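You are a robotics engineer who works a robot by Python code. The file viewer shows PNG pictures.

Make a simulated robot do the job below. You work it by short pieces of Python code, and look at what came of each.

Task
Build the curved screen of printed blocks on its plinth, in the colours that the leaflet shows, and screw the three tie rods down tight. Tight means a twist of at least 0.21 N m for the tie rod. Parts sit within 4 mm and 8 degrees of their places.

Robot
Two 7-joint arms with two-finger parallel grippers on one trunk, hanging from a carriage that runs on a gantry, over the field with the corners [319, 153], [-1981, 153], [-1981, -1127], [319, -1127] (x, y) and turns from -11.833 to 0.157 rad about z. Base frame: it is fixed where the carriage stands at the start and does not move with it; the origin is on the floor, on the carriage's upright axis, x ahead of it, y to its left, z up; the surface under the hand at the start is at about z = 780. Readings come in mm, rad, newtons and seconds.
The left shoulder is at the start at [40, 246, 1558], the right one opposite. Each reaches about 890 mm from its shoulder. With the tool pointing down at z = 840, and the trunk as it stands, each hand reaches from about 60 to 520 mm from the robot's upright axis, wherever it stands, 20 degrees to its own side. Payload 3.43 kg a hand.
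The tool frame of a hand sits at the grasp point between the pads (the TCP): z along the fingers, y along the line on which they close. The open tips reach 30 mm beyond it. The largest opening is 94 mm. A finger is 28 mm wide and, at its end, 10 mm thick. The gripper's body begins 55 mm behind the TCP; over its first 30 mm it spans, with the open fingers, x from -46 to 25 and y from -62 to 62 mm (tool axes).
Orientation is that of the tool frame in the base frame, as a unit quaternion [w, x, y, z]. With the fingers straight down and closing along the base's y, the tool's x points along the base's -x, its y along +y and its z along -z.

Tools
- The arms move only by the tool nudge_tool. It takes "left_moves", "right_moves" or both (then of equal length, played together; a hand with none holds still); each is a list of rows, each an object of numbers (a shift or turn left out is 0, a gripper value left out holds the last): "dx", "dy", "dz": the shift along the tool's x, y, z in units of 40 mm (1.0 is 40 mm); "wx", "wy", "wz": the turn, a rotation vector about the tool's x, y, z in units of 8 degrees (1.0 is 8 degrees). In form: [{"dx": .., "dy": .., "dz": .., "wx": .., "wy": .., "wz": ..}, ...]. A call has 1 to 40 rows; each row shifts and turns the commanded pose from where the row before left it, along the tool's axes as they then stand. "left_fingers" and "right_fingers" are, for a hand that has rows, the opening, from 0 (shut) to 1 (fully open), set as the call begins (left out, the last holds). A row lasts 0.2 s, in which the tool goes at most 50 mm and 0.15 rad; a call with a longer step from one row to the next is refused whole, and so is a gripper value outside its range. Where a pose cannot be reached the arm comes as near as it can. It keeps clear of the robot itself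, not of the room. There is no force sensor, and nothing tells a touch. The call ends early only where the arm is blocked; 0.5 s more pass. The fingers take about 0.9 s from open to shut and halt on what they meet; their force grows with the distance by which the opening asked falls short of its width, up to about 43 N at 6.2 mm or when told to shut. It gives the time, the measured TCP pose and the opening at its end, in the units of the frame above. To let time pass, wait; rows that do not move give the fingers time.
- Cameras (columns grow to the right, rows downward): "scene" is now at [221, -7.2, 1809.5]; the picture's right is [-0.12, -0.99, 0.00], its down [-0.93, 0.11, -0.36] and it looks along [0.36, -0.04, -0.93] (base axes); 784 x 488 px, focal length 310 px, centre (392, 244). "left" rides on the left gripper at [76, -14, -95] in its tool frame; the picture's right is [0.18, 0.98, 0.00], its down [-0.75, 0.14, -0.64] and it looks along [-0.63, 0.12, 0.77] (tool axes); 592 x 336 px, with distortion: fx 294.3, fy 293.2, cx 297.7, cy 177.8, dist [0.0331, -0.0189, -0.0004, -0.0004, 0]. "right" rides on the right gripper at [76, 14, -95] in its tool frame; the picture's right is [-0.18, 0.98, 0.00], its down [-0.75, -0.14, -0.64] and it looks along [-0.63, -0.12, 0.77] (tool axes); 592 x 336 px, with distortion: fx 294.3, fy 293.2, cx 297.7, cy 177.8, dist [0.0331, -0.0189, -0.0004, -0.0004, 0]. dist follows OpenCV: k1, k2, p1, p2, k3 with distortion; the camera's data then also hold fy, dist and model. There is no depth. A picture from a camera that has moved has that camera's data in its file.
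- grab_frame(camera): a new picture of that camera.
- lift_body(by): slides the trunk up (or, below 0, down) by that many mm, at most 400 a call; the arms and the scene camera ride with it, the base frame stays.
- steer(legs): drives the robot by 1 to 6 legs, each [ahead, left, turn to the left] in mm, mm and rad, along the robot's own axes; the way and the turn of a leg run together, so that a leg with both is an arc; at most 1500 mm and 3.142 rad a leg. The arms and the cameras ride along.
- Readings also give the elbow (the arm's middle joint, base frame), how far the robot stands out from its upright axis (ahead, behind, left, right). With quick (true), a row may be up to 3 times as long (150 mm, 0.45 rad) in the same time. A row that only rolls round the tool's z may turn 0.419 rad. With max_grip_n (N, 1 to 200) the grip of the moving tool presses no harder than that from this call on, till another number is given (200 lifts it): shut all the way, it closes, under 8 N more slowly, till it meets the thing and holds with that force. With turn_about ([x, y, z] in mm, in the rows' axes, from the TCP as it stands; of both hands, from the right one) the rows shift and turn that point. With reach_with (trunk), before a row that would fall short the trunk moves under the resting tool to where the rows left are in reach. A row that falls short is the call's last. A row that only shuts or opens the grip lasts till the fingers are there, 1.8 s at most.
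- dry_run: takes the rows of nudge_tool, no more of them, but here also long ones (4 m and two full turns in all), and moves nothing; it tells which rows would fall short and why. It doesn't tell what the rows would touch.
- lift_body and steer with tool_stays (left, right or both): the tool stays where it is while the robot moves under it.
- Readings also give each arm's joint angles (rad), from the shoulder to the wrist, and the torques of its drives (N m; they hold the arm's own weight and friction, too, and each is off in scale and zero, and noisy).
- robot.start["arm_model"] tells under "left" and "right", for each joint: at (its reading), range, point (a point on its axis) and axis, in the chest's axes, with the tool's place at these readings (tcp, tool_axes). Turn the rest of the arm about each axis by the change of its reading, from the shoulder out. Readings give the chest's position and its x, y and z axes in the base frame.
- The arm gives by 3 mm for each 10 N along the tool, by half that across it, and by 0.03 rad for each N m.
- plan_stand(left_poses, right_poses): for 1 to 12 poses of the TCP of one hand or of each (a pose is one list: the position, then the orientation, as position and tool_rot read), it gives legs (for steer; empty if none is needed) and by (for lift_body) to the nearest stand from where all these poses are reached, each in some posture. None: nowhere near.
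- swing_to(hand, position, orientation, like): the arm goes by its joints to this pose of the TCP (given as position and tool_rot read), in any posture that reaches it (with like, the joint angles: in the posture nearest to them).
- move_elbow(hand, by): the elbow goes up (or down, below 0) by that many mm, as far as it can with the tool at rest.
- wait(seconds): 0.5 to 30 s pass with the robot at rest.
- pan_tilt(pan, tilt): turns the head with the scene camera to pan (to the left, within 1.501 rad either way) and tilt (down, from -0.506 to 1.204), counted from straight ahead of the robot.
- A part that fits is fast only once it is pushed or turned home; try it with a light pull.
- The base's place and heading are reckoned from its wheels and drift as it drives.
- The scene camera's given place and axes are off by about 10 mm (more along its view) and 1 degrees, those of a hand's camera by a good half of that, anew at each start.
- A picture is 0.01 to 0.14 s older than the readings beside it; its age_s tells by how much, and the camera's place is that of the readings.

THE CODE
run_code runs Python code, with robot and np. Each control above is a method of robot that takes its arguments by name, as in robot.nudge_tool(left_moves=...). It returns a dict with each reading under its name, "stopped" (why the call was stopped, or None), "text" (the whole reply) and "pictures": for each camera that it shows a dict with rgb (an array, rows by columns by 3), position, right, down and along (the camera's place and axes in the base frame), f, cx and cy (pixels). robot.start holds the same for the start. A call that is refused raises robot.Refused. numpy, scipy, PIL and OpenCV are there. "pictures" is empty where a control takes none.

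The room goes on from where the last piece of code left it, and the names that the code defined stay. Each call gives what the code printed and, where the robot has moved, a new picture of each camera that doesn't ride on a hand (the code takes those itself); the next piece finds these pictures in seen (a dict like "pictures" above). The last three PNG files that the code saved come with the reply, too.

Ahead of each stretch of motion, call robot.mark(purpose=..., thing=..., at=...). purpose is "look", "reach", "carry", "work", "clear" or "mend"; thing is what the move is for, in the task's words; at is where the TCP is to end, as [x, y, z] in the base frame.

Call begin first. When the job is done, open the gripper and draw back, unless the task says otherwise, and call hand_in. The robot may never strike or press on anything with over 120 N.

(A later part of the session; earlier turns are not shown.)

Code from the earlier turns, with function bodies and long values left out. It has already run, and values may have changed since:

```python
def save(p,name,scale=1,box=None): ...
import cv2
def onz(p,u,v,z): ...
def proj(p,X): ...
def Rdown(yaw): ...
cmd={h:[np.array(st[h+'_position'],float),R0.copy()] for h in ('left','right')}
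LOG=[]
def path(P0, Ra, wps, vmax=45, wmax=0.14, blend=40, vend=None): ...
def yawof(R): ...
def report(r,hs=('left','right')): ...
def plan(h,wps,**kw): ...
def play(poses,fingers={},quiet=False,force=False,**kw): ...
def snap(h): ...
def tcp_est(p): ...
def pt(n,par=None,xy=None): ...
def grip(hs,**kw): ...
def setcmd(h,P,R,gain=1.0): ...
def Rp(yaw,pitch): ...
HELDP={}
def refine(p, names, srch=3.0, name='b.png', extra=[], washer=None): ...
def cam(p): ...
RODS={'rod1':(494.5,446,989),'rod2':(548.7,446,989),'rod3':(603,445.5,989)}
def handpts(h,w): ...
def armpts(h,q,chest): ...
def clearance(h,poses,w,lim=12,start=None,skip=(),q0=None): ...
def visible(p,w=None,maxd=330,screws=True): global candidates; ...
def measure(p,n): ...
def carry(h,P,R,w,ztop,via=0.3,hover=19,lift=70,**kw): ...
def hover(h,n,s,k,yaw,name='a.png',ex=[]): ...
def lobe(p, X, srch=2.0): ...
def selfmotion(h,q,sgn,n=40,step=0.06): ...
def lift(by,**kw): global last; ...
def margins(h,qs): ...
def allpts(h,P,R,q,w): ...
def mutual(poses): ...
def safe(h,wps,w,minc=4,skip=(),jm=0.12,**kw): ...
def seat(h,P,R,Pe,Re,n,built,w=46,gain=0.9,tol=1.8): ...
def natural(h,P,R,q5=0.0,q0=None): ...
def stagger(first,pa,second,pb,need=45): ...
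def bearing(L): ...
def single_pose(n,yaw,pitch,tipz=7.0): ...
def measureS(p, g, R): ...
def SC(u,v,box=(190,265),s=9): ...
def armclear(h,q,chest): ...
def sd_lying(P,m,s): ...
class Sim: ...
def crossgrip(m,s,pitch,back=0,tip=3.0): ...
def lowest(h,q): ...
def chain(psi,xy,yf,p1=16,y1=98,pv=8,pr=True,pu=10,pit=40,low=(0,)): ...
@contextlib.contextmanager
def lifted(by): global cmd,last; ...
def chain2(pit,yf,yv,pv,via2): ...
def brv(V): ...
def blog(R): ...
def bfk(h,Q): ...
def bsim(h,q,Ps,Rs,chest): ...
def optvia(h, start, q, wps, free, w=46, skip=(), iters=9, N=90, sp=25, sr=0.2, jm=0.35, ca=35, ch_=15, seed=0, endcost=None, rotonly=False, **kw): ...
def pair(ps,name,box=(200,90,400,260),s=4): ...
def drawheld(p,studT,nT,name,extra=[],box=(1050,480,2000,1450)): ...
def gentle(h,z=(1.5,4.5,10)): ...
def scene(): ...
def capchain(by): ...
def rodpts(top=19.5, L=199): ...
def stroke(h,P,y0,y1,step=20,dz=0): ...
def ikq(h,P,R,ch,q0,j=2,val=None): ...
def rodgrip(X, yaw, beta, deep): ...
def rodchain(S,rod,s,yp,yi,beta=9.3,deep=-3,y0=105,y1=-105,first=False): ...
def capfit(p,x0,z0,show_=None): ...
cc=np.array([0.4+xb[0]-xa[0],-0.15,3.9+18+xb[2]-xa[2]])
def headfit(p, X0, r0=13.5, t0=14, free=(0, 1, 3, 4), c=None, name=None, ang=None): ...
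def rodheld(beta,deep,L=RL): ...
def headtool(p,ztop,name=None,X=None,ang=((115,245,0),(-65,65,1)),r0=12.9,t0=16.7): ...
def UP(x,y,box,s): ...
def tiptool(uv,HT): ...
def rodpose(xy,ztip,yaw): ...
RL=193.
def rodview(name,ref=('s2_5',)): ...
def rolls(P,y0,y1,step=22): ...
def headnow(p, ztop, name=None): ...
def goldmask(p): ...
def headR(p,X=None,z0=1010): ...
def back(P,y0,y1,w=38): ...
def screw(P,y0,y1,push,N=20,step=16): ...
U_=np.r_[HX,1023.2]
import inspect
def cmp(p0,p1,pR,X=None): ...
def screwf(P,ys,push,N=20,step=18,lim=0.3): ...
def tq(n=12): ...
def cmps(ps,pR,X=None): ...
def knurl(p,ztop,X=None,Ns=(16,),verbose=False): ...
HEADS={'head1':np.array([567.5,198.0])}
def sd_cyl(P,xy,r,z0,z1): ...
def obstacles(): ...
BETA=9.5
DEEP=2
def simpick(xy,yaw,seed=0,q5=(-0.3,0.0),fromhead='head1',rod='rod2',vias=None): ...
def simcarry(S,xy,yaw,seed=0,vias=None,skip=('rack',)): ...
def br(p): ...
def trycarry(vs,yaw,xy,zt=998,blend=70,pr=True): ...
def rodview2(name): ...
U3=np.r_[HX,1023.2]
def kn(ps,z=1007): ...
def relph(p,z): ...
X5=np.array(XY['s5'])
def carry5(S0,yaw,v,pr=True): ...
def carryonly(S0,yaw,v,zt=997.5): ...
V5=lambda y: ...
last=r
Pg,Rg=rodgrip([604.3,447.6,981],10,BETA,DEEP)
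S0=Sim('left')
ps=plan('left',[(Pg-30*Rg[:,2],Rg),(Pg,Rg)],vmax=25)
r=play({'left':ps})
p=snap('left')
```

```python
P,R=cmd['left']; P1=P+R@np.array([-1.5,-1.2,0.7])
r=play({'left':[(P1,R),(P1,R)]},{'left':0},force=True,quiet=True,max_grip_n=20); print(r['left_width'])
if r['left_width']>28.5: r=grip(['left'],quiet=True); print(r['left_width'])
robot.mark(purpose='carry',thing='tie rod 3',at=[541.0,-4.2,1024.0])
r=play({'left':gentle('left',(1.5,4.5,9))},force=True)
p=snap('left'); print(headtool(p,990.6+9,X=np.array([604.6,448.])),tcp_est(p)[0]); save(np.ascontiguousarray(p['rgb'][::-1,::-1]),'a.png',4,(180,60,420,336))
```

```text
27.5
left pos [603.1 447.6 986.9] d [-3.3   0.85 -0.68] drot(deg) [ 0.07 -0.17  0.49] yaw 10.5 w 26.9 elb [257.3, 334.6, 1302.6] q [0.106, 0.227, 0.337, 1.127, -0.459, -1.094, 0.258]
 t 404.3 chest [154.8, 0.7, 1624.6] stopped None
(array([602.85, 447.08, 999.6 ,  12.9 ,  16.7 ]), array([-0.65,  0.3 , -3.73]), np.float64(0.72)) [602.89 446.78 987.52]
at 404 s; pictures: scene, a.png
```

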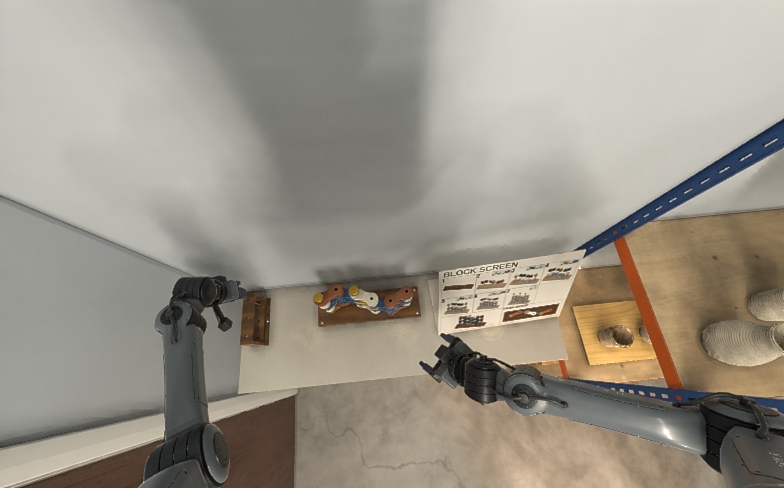

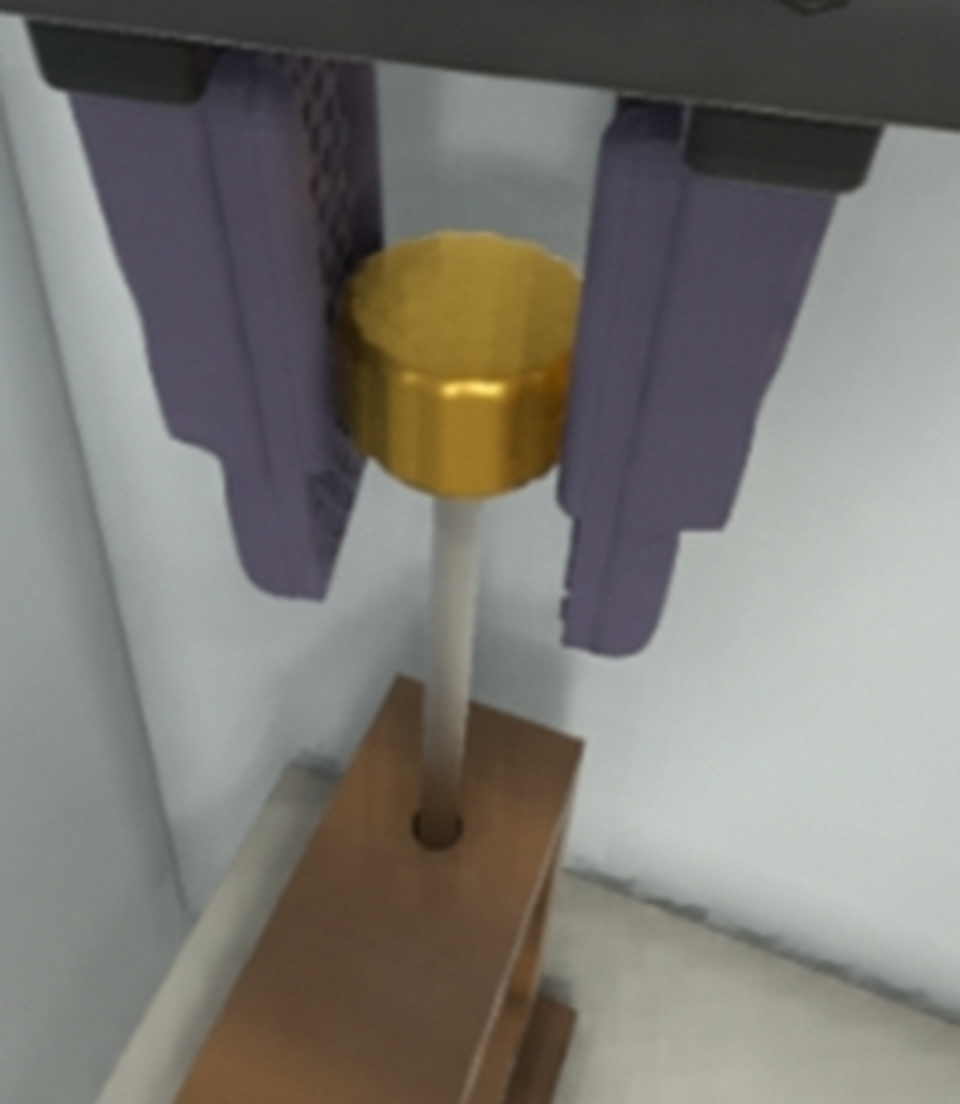

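```python
print('hole',onz(cam(p),*UP(438,829,(180,60),4),892))
P,R=cmd['left']
ps=plan('left',[(np.r_[P[0]-0.7,P[1],1105.],R)],vmax=25)
r=play({'left':ps})
RODS.pop('rod3')
p=snap('left'); print(headtool(p,990.6+126,X=np.array([602.8,447.])),tcp_est(p)[0]); save(np.ascontiguousarray(p['rgb'][::-1,::-1]),'a.png',4,(180,60,420,336))
save(br(p),'b.png')
```

```text
hole [604.51 447.41 892.  ]
left pos [ 601.8  446.  1106.5] d [-3.9  -0.75  1.5 ] drot(deg) [ 0.07 -0.17  0.49] yaw 10.5 w 26.9 elb [259.2, 287.1, 1292.0] q [0.12, 0.065, 0.6, 1.524, -0.698, -1.489, 0.274]
 t 406.1 chest [154.8, 0.7, 1624.6] stopped None
(array([ 603.65,  447.24, 1116.6 ,   12.9 ,   16.7 ]), array([-2.31,  0.56, -1.65]), np.float64(0.77)) [ 601.78  446.34 1106.29]
at 406 s; pictures: scene, a.png, b.png
```

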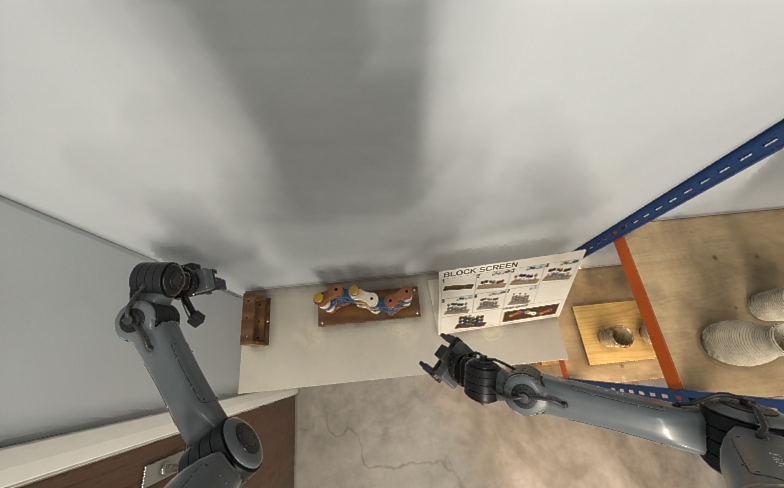

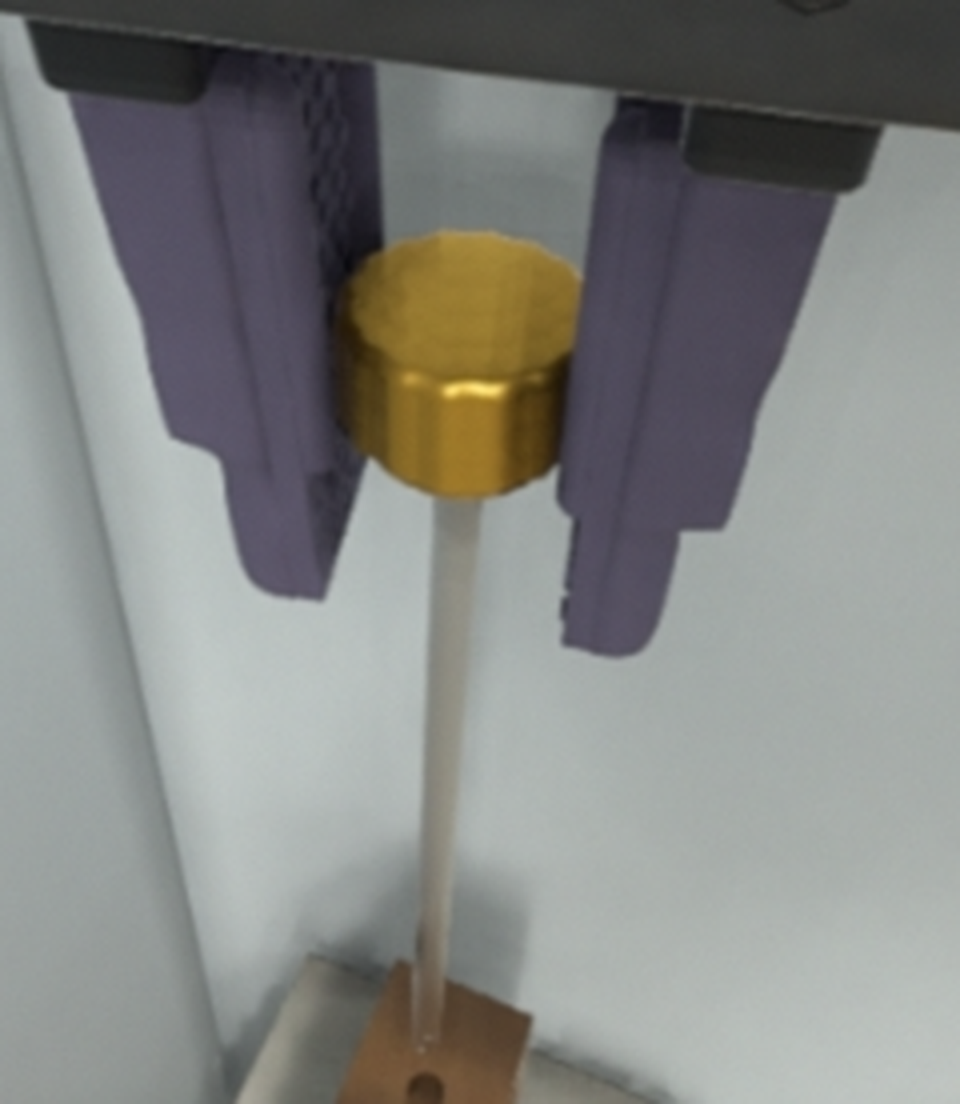

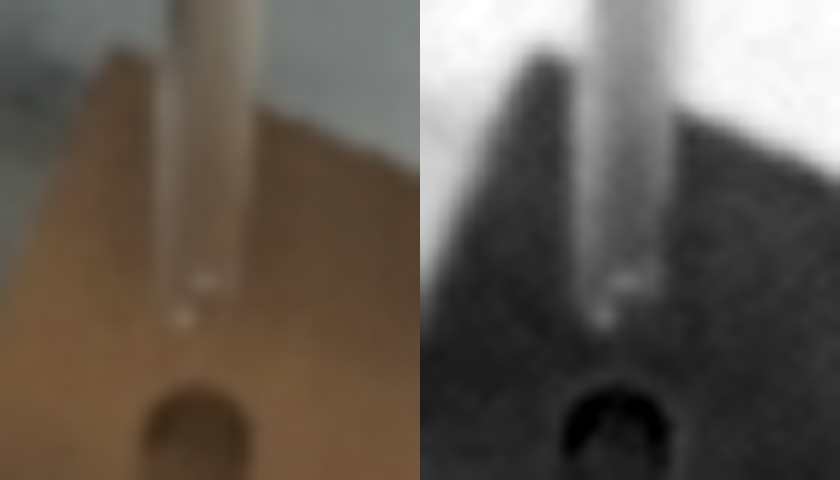

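```python
HT=np.array([-1.2,0.,-3.1]); TT,nR=tiptool(UP(199,292,(270,296),12),HT); b_=np.degrees(np.arctan2(nR[0],nR[2])); print(TT,nR,b_)
HELDP['left']=rodheld(b_,3.1,RL)+[-1.2,0,0]; HX=X5.copy()
setcmd('left',*tcp_est(p))
for yaw in (-32,-22):
  for v1,v2,l in (((520,290,1130),(478,45,1180),15),((510,270,1140),(475,50,1183),14),((500,260,1120),(470,30,1178),16)):
    S,ps=trycarry([(np.array(v1,float),Rp(4,l)),(np.array(v2,float),Rp(yaw+8,l))],yaw,HX,zt=997.5,blend=80); print('   ',margins('left',clearance.q).round(2),clearance('left',ps,27,lim=25)[:5],mutual({'left':ps}))
```

```text
[ 27.23   0.53 184.76] [0.15 0.   0.99] 8.60707069262152
carry      13 [-0.01 -0.18 -0.39  1.82 -0.71 -1.78  0.51] m 0.22 j2 [(6.7, 'held', 'cM', 'row 11')]
    [0.82 0.22 1.97 0.38 0.74 0.23 2.32] [(6.7, 'held', 'cM', 'row 11'), (17.6, 'held', 'rack', 'row 0'), (19.9, 'held', 'cL', 'row 6'), (21.0, 'held', 'wS2', 'row 6'), (22.6, 'held', 'cW', 'row 10')] (np.float64(134.8), 10)
carry      13 [-0.01 -0.19 -0.37  1.81 -0.76 -1.79  0.55] m 0.21 j2 [(8.0, 'held', 'cM', 'row 11')]
    [0.81 0.21 1.97 0.37 0.7  0.22 2.32] [(8.0, 'held', 'cM', 'row 11'), (17.9, 'held', 'rack', 'row 0'), (24.3, 'body', 'wall', 'row 0')] (np.float64(136.2), 10)
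carry      13 [-0.   -0.15 -0.43  1.83 -0.59 -1.77  0.44] m 0.24 j6 [(5.9, 'held', 'cM', 'row 11')]
    [0.77 0.26 1.97 0.38 0.75 0.24 2.28] [(5.9, 'held', 'cM', 'row 11'), (17.1, 'held', 'rack', 'row 0'), (24.6, 'body', 'wall', 'row 0')] (np.float64(125.5), 10)
carry      13 [ 0.01 -0.13 -0.45  1.83 -0.62 -1.78  0.67] m 0.23 j6 [(6.9, 'held', 'cM', 'row 11')]
    [0.82 0.27 1.97 0.38 0.74 0.23 2.15] [(6.9, 'held', 'cM', 'row 11'), (17.6, 'held', 'rack', 'row 0'), (19.9, 'held', 'cL', 'row 6'), (21.1, 'held', 'wS2', 'row 6'), (21.3, 'held', 'cW', 'row 10')] (np.float64(135.7), 10)
carry      13 [ 0.01 -0.15 -0.43  1.82 -0.69 -1.78  0.71] m 0.22 j6 [(8.0, 'held', 'cM', 'row 11')]
    [0.81 0.25 1.97 0.37 0.73 0.22 2.14] [(8.0, 'held', 'cM', 'row 11'), (17.9, 'held', 'rack', 'row 0'), (24.3, 'body', 'wall', 'row 0'), (24.6, 'held', 'cW', 'row 10')] (np.float64(137.0), 10)
carry      13 [ 0.01 -0.1  -0.5   1.84 -0.5  -1.77  0.59] m 0.24 j6 [(5.9, 'held', 'cM', 'row 11')]
    [0.77 0.3  1.97 0.38 0.75 0.24 2.14] [(5.9, 'held', 'cM', 'row 11'), (17.1, 'held', 'rack', 'row 0'), (24.6, 'body', 'wall', 'row 0')] (np.float64(126.2), 10)
at 406 s; pictures: none, as the robot has not moved
```

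```python
YAW=-28
for z2 in (1180,1184):
    S,ps=trycarry([(np.array((502,260,1122.)),Rp(4,16)),(np.array((478,28,z2*1.)),Rp(YAW+8,16))],YAW,HX,zt=998,blend=80); print('   ',margins('left',clearance.q).round(2),clearance('left',ps,27,lim=20)[:5],mutual({'left':ps}))
print([ (P+R@TT).round(0).tolist() for P,R in ps])
hp=HELDP.pop('left'); S.go('feed',[rodpose(HX,835,YAW)],27); U5=np.r_[HX,1023.2]; S.go('unlean',[(U5,Rdown(YAW+8))],38); allp=list(ps)+path(*ps[-1],[rodpose(HX,835,YAW),(U5,Rdown(YAW+8))],blend=1)
for y0,y1 in ((YAW+8,135),(135,-170),(-170,135),(135,-200)):
    pp=rolls(U5,y0,y1); cl=clearance('left',pp,38,lim=25,start=(S.P,S.R),q0=S.q); S.q=clearance.q[-1]; S.P,S.R=pp[-1]; allp+=pp; print(y0,y1,S.q.round(2),margins('left',clearance.q).round(2),[c for c in cl if c[1]!='fingers'][:4],mutual({'left':allp}))
HELDP['left']=hp
```

```text
carry      13 [ 0.   -0.13 -0.45  1.83 -0.57 -1.77  0.51] m 0.23 j6 [(6.5, 'held', 'cM', 'row 11')]
    [0.78 0.27 1.97 0.38 0.75 0.23 2.23] [(6.5, 'held', 'cM', 'row 11'), (17.1, 'held', 'rack', 'row 0')] (np.float64(128.0), 10)
carry      13 [ 0.   -0.13 -0.45  1.83 -0.57 -1.77  0.51] m 0.23 j6 [(8.1, 'held', 'cM', 'row 11')]
    [0.78 0.27 1.97 0.38 0.75 0.23 2.24] [(8.1, 'held', 'cM', 'row 11'), (17.1, 'held', 'rack', 'row 0')] (np.float64(128.9), 10)
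[[597.0, 427.0, 921.0], [580.0, 388.0, 925.0], [564.0, 350.0, 928.0], [548.0, 311.0, 932.0], [535.0, 270.0, 938.0], [525.0, 228.0, 947.0], [519.0, 184.0, 957.0], [514.0, 140.0, 968.0], [510.0, 96.0, 980.0], [508.0, 52.0, 990.0], [516.0, 13.0, 999.0], [533.0, 0.0, 1000.0], [541.0, -4.0, 1001.0]]
feed       6 [ 0.15  0.08 -0.73  1.39 -0.44 -1.27  0.67] m 0.29 j6 [(4.5, 'fingers', 'cM', 'row 5')]
unlean     2 [ 0.16 -0.03 -0.61  1.28 -0.44 -1.42  0.7 ] m 0.37 j2 [(4.8, 'fingers', 'cM', 'row 1'), (7.4, 'fingers', 'cW', 'row 0')]
-20 135 [ 0.08 -0.26 -0.57  1.2   0.85 -1.34  2.12] [1.23 0.14 1.93 1.17 0.62 0.57 0.88] [] (np.float64(64.7), 22)
135 -170 [ 0.6   0.1  -1.16  1.1  -1.17 -0.93 -0.81] [1.23 0.17 1.4  1.07 0.3  0.57 0.99] [] (np.float64(64.7), 22)
-170 135 [ 0.08 -0.25 -0.57  1.21  0.83 -1.34  2.14] [1.23 0.15 1.47 1.07 0.3  0.57 0.86] [] (np.float64(64.7), 22)
135 -200 [ 0.7   0.1  -1.33  1.1  -1.16 -0.79 -1.2 ] [1.23 0.18 1.23 1.07 0.3  0.57 0.96] [(19.5, 'camera', 'wall', 'row 16')] (np.float64(64.7), 22)
at 406 s; pictures: none, as the robot has not moved
```

```python
r=play({'left':ps})
p=rodview2('a.png'); print(headtool(p,tcp_est(p)[0][2]+11.4,X=HX)[1],'tip px',np.array([591,335])-proj(cam(p),tcp_est(p)[0]+tcp_est(p)[1]@TT)[0])
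for n in ('s4_5','s6_5','s3_5'): print(n,np.array([591,335])-proj(cam(p),pt(n))[0])
pR=snap('right'); save(np.ascontiguousarray(pR['rgb'][::-1,::-1]),'b.png',6,(220,30,370,150))
```

```text
left pos [ 539.3   -4.8 1187.6] d [-0.98 -0.91 -0.16] drot(deg) [-0.19  0.33 -0.36] yaw -28.3 w 26.9 elb [221.3, 188.5, 1289.3] q [0.0, -0.129, -0.461, 1.836, -0.525, -1.773, 0.466]
 t 409.1 chest [154.7, 0.8, 1624.6] stopped None
head [ 539.9   -4.8 1191.4] tip [ 538.6   -5.5 1001.4]
hole px [283.6  323.07]
[-1.29  0.33 -2.95] tip px [286.13 319.87]
s4_5 [220.94 327.84]
s6_5 [325.95 283.42]
s3_5 [162.22 314.37]
at 409 s; pictures: scene, a.png, b.png
```

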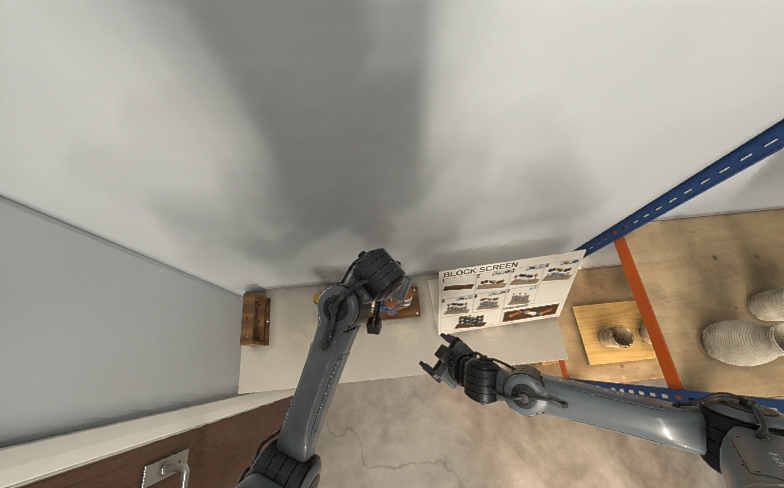

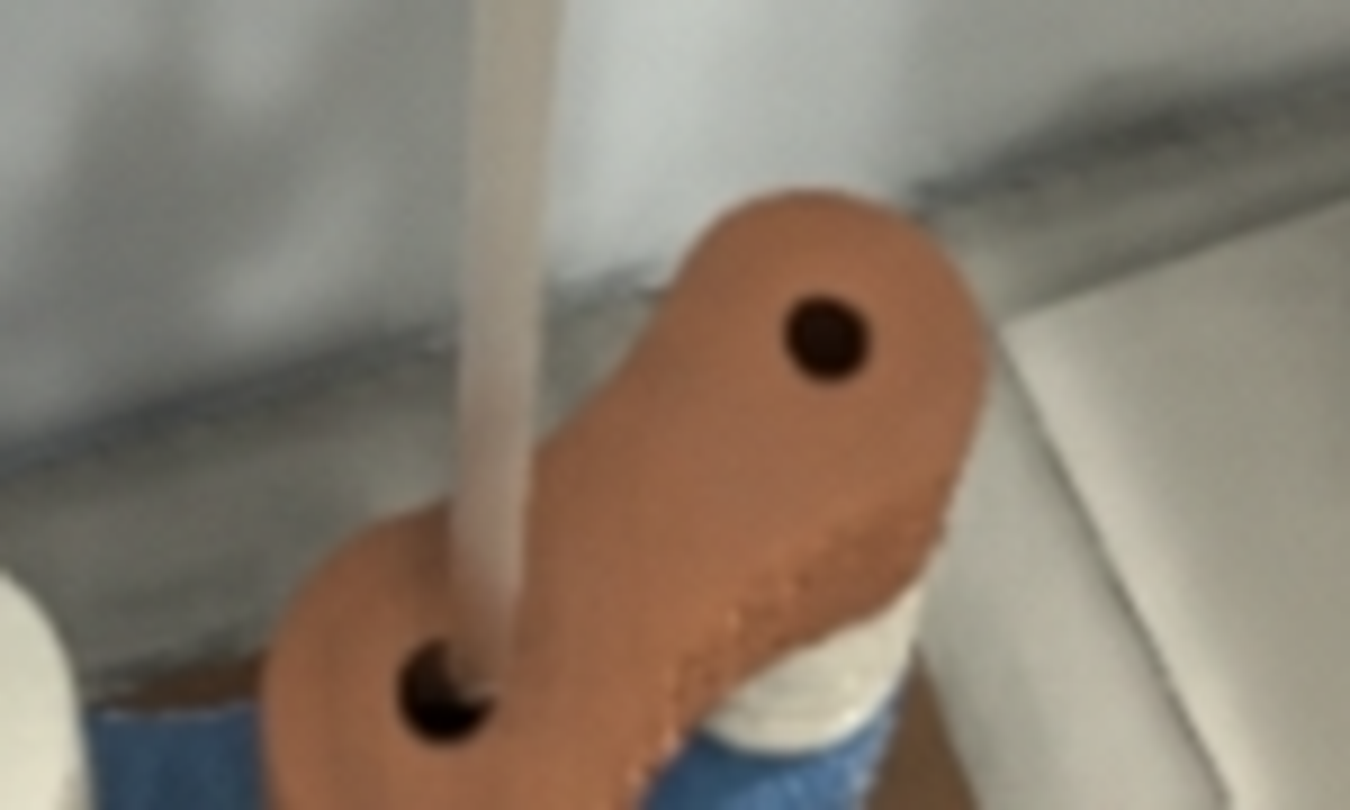

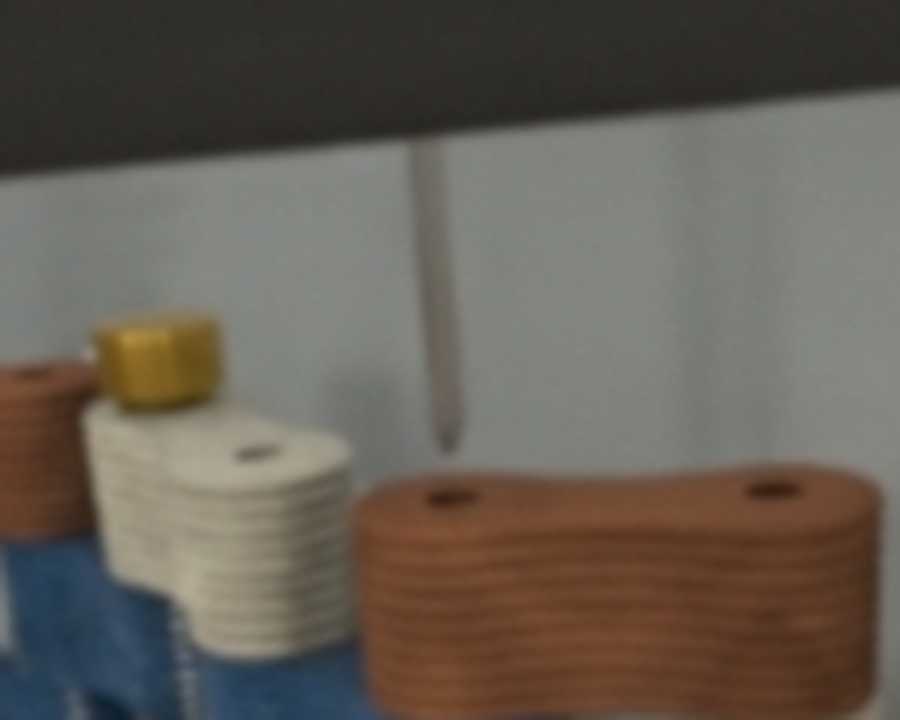

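```python
P,R=refine(p,['s4_5','s6_5'],name=None); c=cam(p)
print('tip',P+R@TT,'head',P+R@HT,'hole px',np.array([591,335])-proj(c,np.r_[HX,988.6])[0])
print('seen hole',591-UP(447,692,(233,246),9)[0],335-UP(447,692,(233,246),9)[1],'seen tip',591-UP(480,664,(233,246),9)[0],335-UP(480,664,(233,246),9)[1])
save(br(p),'a.png')
```

```text
refined [ 538.68   -5.59 1188.13] shift [-0.52 -1.14 -0.01 -0.21  0.12 -0.11] res {'s4_5': 0.05, 's6_5': 0.15} vs cmd [-1.6  -1.7   0.38]
tip [ 538.09   -6.66 1001.38] head [ 539.34   -5.91 1191.38] hole px [282.14 322.83]
seen hole 282.22222222222223 322.44444444444446 seen tip 285.8888888888889 319.3333333333333
at 409 s; pictures: a.png
```

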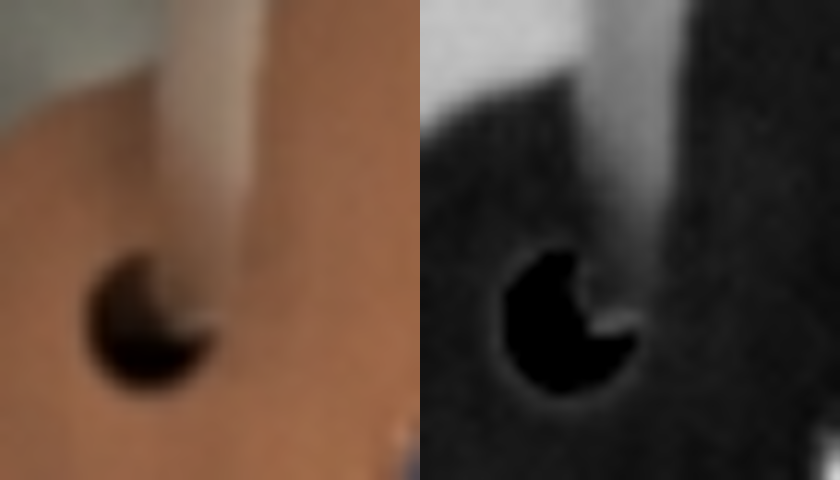

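```python
setcmd('left',P,R)
r=play({'left':[rodpose(HX,z,YAW) for z in (997,994.5,989,979,968,960,958)]})
p=rodview2('a.png'); print(headtool(p,tcp_est(p)[0][2]+11.4,X=HX)[1]); P,R=refine(p,['s4_5','s6_5'],name=None); print('tip',P+R@TT,'head',P+R@HT)
```

```text
left pos [ 539.7   -3.  1146.1] d [-0.58  0.89 -1.66] drot(deg) [ 0.01 -0.18  0.15] yaw -27.8 w 26.9 elb [226.3, 211.7, 1286.0] q [0.021, -0.049, -0.511, 1.747, -0.51, -1.644, 0.525]
 t 410.9 chest [154.8, 0.7, 1624.6] stopped None
head [ 541.5   -2.8 1150.1] tip [542.4  -2.7 960.1]
hole px [289.3  307.15]
[-1.24  0.37 -2.94]
refined [ 540.21   -2.84 1146.89] shift [-0.7  -0.41  0.06  0.    0.13 -0.25] res {'s4_5': 0.2, 's6_5': 0.3} vs cmd [-0.07  1.04 -0.86]
tip [541.66  -3.11 960.14] head [ 540.84   -3.17 1150.14]
at 411 s; pictures: scene, a.png
```

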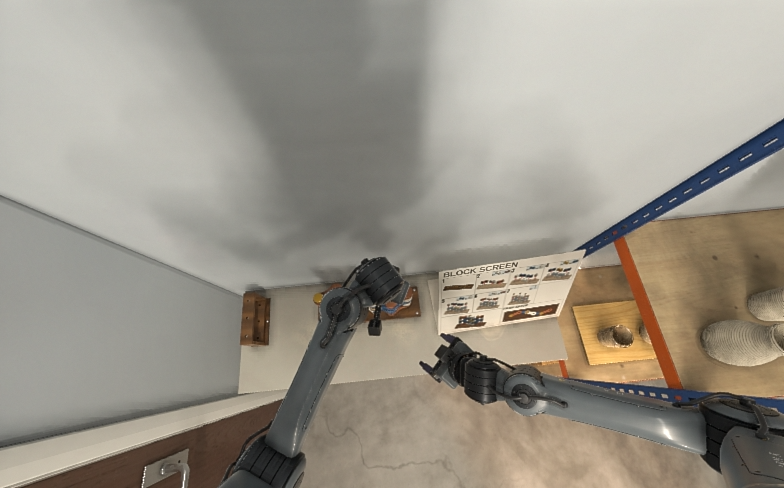

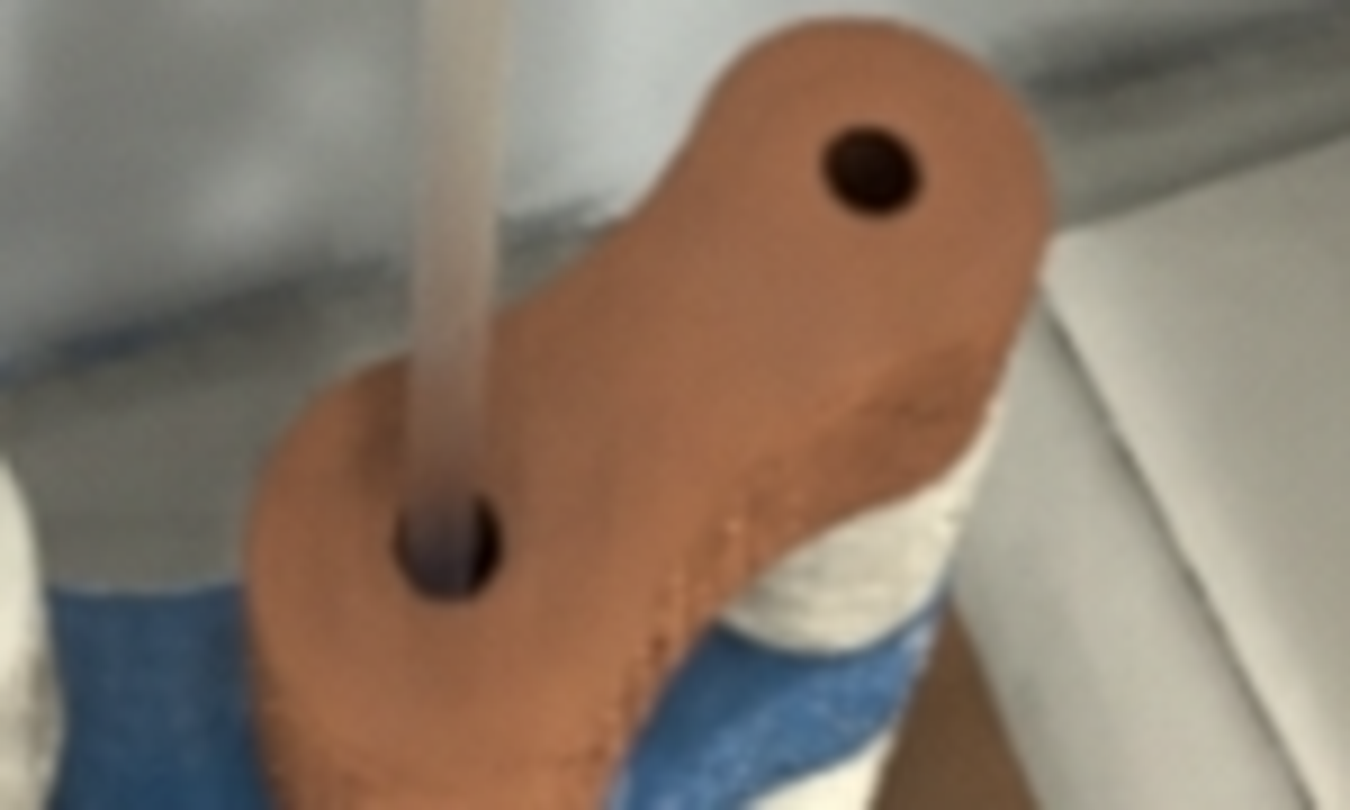

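```python
setcmd('left',P,R,gain=0.9)
r=play({'left':plan('left',[rodpose(HX,883,YAW)],vmax=17)})
p=rodview2('a.png'); print(headtool(p,tcp_est(p)[0][2]+11.4,X=HX)[1]); P,R=refine(p,['s4_5','s6_5'],name=None); print('tip',P+R@TT,'head',P+R@HT)
```

```text
left pos [ 541.3   -1.2 1071.8] d [ 1.02  2.69 -0.96] drot(deg) [0.37 0.32 0.15] yaw -27.9 w 26.9 elb [248.5, 242.1, 1290.1] q [0.086, 0.038, -0.627, 1.539, -0.445, -1.429, 0.585]
 t 412.5 chest [154.9, 0.6, 1624.6] stopped None
head [ 542.2   -2.9 1075.4] tip [541.3  -1.7 885.4]
hole px [293.26 256.65]
[-1.14  0.33 -2.97]
refined [ 541.21   -2.61 1071.64] shift [-0.33 -0.11 -0.55 -0.07  0.05  0.17] res {'s4_5': 0.2, 's6_5': 0.25} vs cmd [ 0.94  1.27 -1.12]
tip [540.97  -1.87 884.88] head [ 541.87   -2.96 1074.88]
at 412 s; pictures: scene, a.png
```

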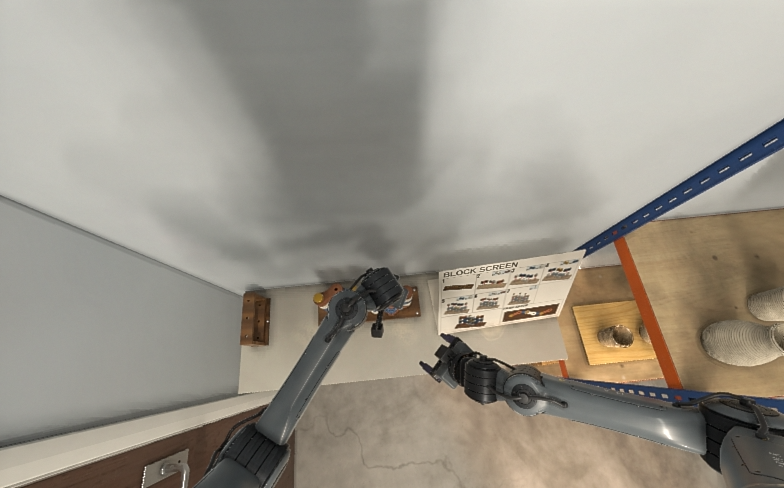

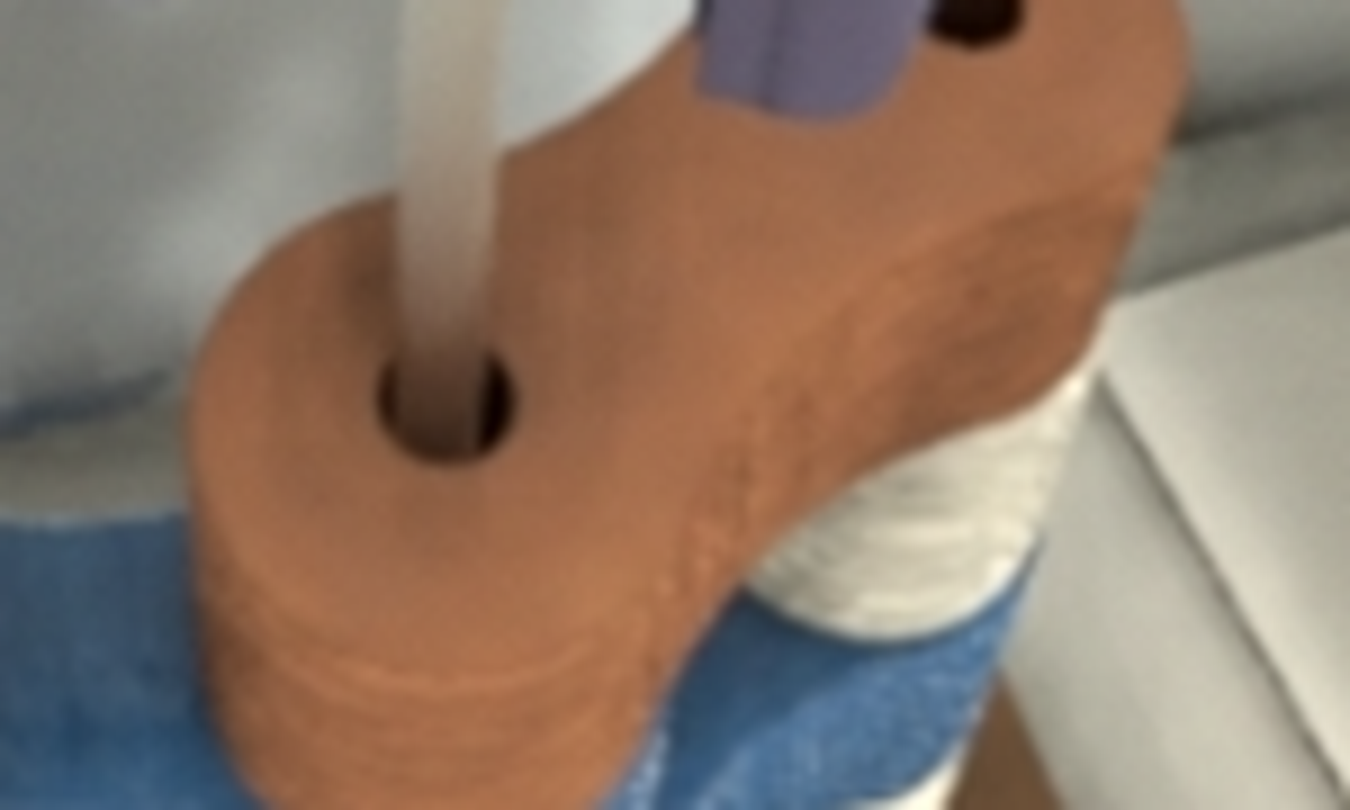

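```python
setcmd('left',P,R,gain=0.7)
ps=plan('left',[rodpose(HX,834.6,YAW)],vmax=15); HELDP.pop('left'); print(clearance('left',ps,27))
r=play({'left':ps})
p=rodview2('a.png'); print(headtool(p,tcp_est(p)[0][2]+11.4,X=HX)[1]); P,R=refine(p,['s4_5'],name=None); print('tip',P+R@TT,'head',P+R@HT)
S=Sim('left'); S.go('unlean',[(U5,Rdown(YAW+8))],38); allp=path(*cmd['left'],[(U5,Rdown(YAW+8))])
for y0,y1 in ((YAW+8,85),(85,-215),(-215,85),(85,-280),(-280,100)):
    pp=rolls(U5,y0,y1); cl=clearance('left',pp,38,lim=30,start=(S.P,S.R),q0=S.q); S.q=clearance.q[-1]; S.P,S.R=pp[-1]; allp+=pp; print(y0,y1,S.q.round(2),margins('left',clearance.q).round(2),[c for c in cl if c[1]!='fingers' or c[2][0]=='h'][:5],mutual({'left':allp}))
```

```text
[(4.1, 'fingers', 'cM', 'row 4'), (12.0, 'fingers', 'cW', 'row 4')]
left pos [ 540.1   -3.2 1024.9] d [-0.18  0.69  0.54] drot(deg) [ 0.12 -0.2   0.15] yaw -27.9 w 26.9 elb [263.2, 254.6, 1294.0] q [0.143, 0.082, -0.731, 1.391, -0.41, -1.272, 0.646]
 t 413.8 chest [154.8, 0.8, 1624.7] stopped None
head [ 541.1   -3.3 1028. ] tip [541.8  -2.7 838. ]
hole px [295.05 207.75]
[-0.95  0.14 -2.99]
refined [ 540.28   -2.72 1024.67] shift [-0.15  0.2  -0.04  0.    0.01  0.01] res {'s4_5': 0.0} vs cmd [0.01 1.17 0.32]
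tip [541.67  -2.54 837.92] head [ 540.91   -3.05 1027.92]
unlean     2 [ 0.16 -0.04 -0.61  1.28 -0.42 -1.42  0.68] m 0.37 j2 [(4.8, 'fingers', 'cM', 'row 1'), (7.3, 'fingers', 'cW', 'row 0')]
-20 85 [ 0.08 -0.15 -0.63  1.28  0.48 -1.41  1.65] [1.23 0.25 1.93 1.2  0.99 0.57 1.35] [] (np.float64(65.4), 4)
85 -215 [ 0.73  0.1  -1.38  1.1  -1.16 -0.75 -1.43] [1.24 0.27 1.18 1.06 0.3  0.57 1.46] [(19.5, 'camera', 'wall', 'row 13'), (32.6, 'arm', 'wall', 'row 14')] (np.float64(64.8), 10)
-215 85 [ 0.08 -0.14 -0.63  1.28  0.45 -1.42  1.68] [1.23 0.26 1.24 1.06 0.3  0.57 1.33] [(19.5, 'camera', 'wall', 'row 1'), (34.0, 'arm', 'wall', 'row 0')] (np.float64(64.8), 10)
85 -280 [ 0.91  0.08 -1.71  1.13 -1.09 -0.51 -2.35] [1.24 0.28 0.85 1.06 0.3  0.57 0.65] [(19.5, 'camera', 'wall', 'row 13'), (30.9, 'arm', 'wall', 'row 15')] (np.float64(64.8), 40)
-280 100 [ 0.08 -0.17 -0.63  1.27  0.55 -1.4   1.84] [1.23 0.23 0.91 1.06 0.3  0.57 0.82] [(19.5, 'camera', 'wall', 'row 4'), (30.9, 'arm', 'wall', 'row 1')] (np.float64(64.6), 70)
at 414 s; pictures: scene, a.png
```

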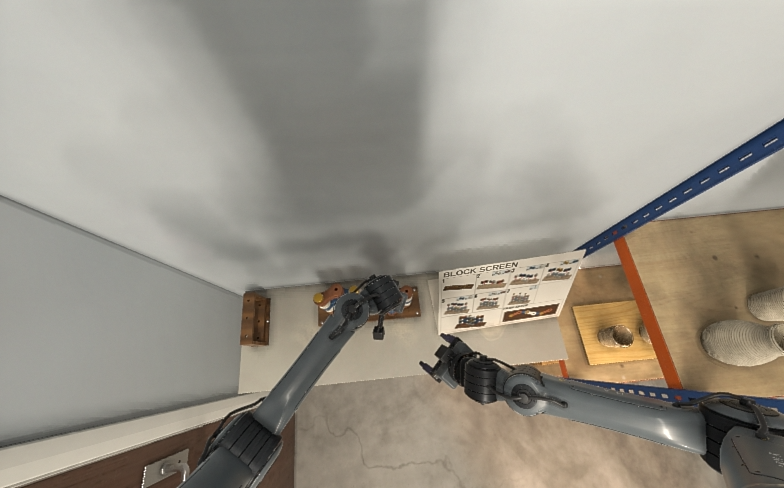

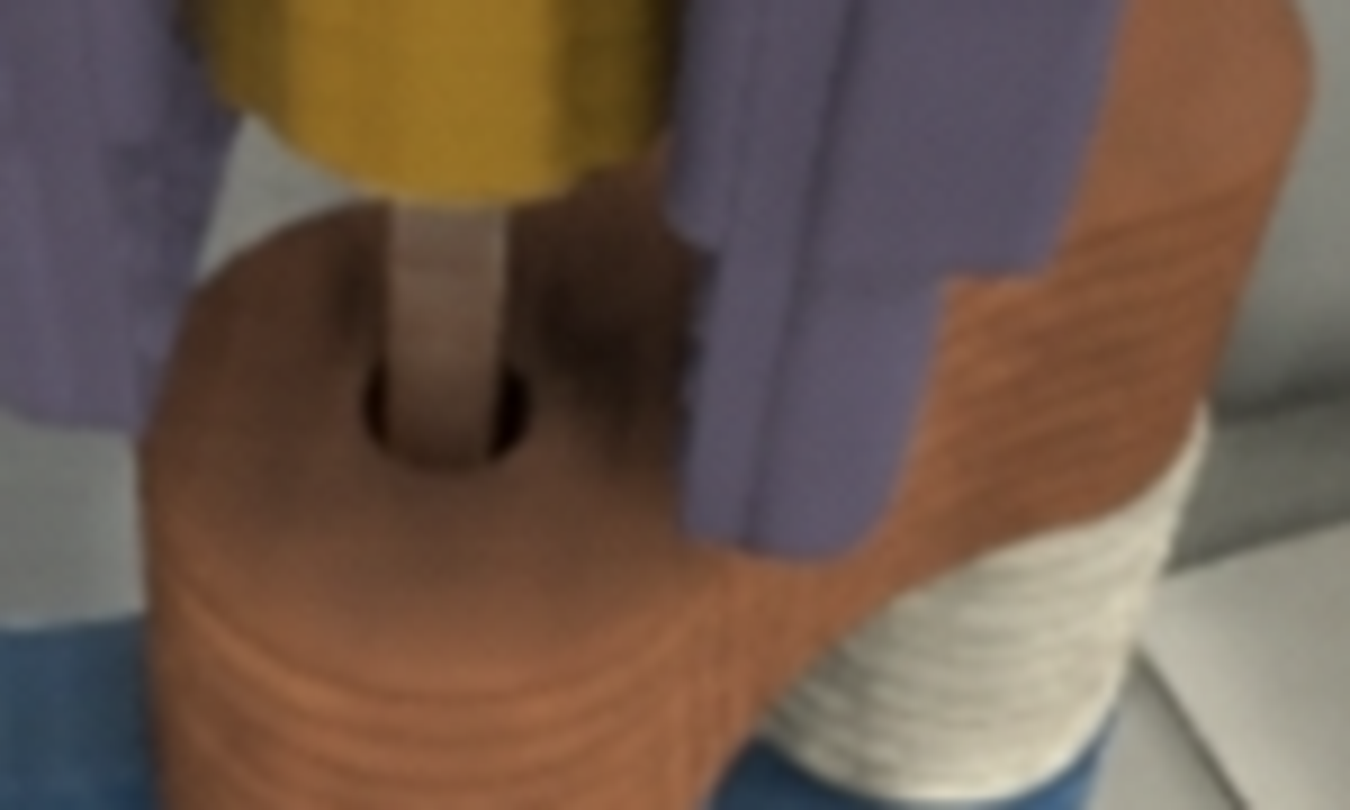

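```python
hpts=handpts('left',38); print('camera-wall before',[round(668-(Pq+hpts['camera']@Rdown(y).T)[:,0].max(),1) for Pq,y in ((U_,-135),(U_,120),(U3,110),(U3,-122))])
setcmd('left',P,R,gain=0.6)
robot.mark(purpose='work',thing='tie rod 3: screw down',at=U5.round(1).tolist())
P,R=cmd['left']; mid=plan('left',[(U5+[0,0,0.6],Rdown(YAW+8))],wmax=0.11)
ps=[(P.copy(),R)]+mid+rolls(U5,YAW+8,92,21)
print(len(mid),clearance('left',ps,38),margins('left',clearance.q).round(2))
r=play({'left':ps},{'left':38})
p=snap('left'); pR=snap('right'); print(headR(pR)); save(np.ascontiguousarray(p['rgb'][::-1,::-1]),'a.png',4,(170,70,420,300))
save(np.ascontiguousarray(pR['rgb'][::-1,::-1]),'b.png',6,(220,30,370,150))
print(headtool(p,1009.5,X=HX),tcp_est(p)[0]); 
for n in ('s4_5','s6_5'): print(n,np.array([591,335])-proj(cam(p),pt(n))[0])
```

```text
camera-wall before [np.float64(25.5), np.float64(21.1), np.float64(23.5), np.float64(31.6)]
2 [(4.8, 'fingers', 'cM', 'row 3'), (6.3, 'fingers', 'cW', 'row 5')] [1.23 0.24 1.84 1.12 0.93 0.57 1.29]
left pos [ 541.5   -3.5 1023. ] d [ 0.58  0.72 -0.2 ] drot(deg) [-0.24 -0.09 -0.22] yaw 91.8 w 38.1 elb [242.5, 173.9, 1297.3] q [0.079, -0.162, -0.621, 1.271, 0.522, -1.403, 1.719]
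 t 416.5 chest [154.9, 0.9, 1625.2] stopped None
[(988.8, 1009.5), (980.0, 985.2), (980.0, 983.6)]
(array([ 542.09,   -2.16, 1009.5 ,   12.9 ,   16.7 ]), array([-1.36, -0.15, 22.37]), np.float64(0.56)) [ 541.93   -3.44 1023.57]
s4_5 [330.29 132.61]
s6_5 [318.22 314.05]
at 416 s; pictures: scene, a.png, b.png
```

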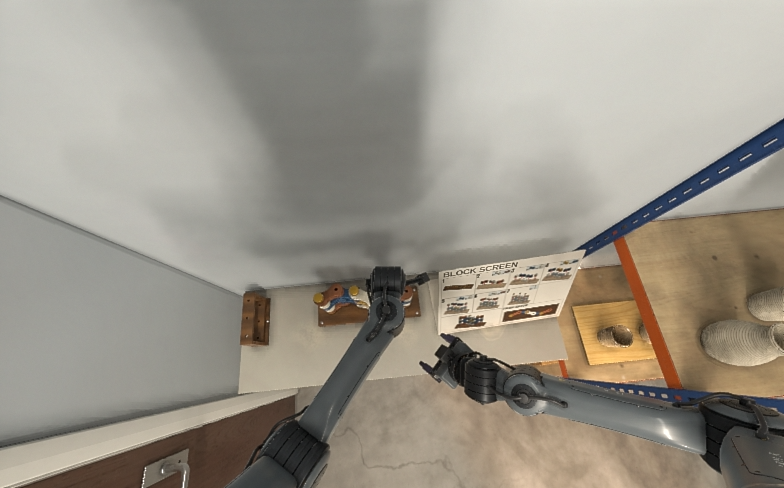

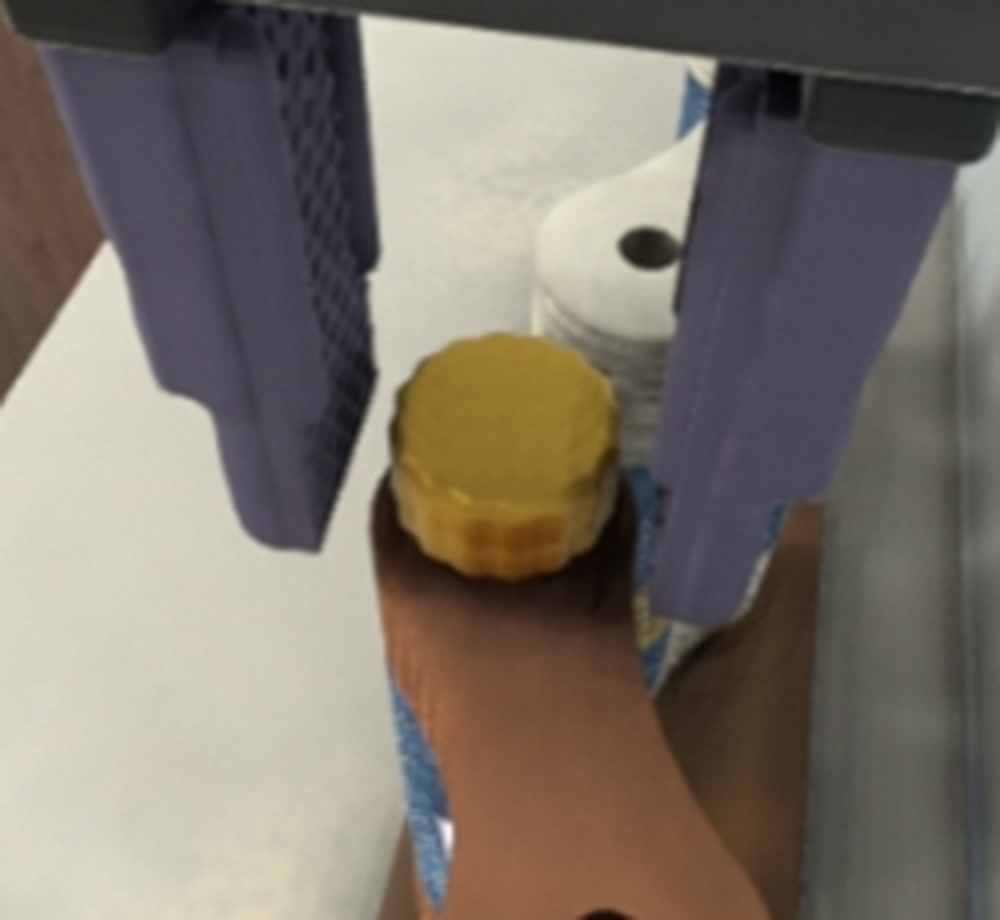

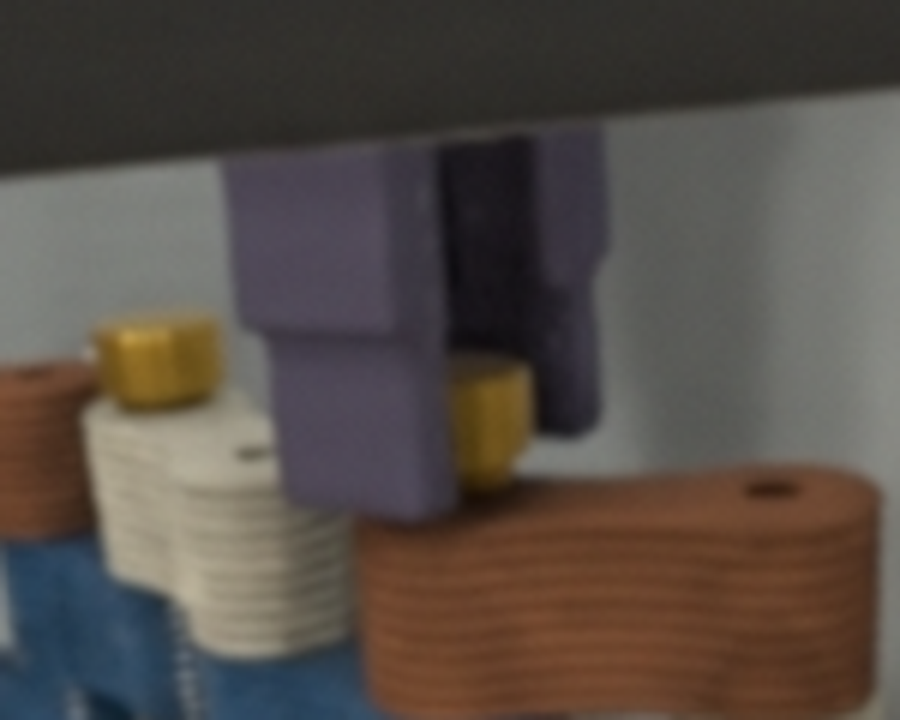

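```python
P,R=refine(p,['s4_5','s6_5'],name=None)
sc=seen['scene']; c=dict(sc); 
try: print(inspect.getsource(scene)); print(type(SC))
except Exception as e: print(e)
big=cv2.resize(np.ascontiguousarray(sc['rgb'][245:325,350:450]),None,fx=12,fy=12,interpolation=cv2.INTER_CUBIC)
cc=SC(sc) if callable(SC) else SC
for k,pts_ in hpts.items():
    if k!='camera': continue
    for q_ in (proj(cc,P+pts_@R.T)-[350,245]+.5)*12: cv2.circle(big,(int(q_[0]),int(q_[1])),2,(255,0,0),-1)
save(big,'a.png'); print(np.linalg.norm(hpts['camera'][:,:2],axis=1).max())
```

```text
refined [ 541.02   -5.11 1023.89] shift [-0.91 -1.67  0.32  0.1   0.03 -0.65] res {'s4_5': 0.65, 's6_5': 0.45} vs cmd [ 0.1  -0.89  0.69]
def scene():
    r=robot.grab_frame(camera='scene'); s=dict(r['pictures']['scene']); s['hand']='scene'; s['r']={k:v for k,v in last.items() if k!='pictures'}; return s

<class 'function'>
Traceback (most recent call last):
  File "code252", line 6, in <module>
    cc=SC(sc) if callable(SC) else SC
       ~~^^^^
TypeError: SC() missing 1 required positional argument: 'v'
at 416 s; pictures: none, as the robot has not moved
```

```python
cc=dict(sc)
def pj(c,X):
    d=np.atleast_2d(X)-np.array(c['position']); z=d@np.array(c['along']); return np.c_[c['cx']+c['f']*(d@np.array(c['right']))/z,c['cy']+c['f']*(d@np.array(c['down']))/z]
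off=np.array([354.5,292.])-pj(cc,np.r_[HEADS['head2'],1000.])[0]; print(off)
big=cv2.resize(np.ascontiguousarray(sc['rgb'][245:325,345:450]),None,fx=12,fy=12,interpolation=cv2.INTER_CUBIC)
for k in hpts:
    if k in('camera','body'):
        for q_ in (pj(cc,P+hpts[k]@R.T)+off-[345,245]+.5)*12: cv2.circle(big,(int(q_[0]),int(q_[1])),2,(255,0,0) if k=='camera' else (0,255,0),-1)
save(big,'a.png'); print(np.linalg.norm(hpts['camera'][:,:2],axis=1).max())
```

```text
[ 6.18 -1.16]
105.62196741208714
at 416 s; pictures: a.png
```

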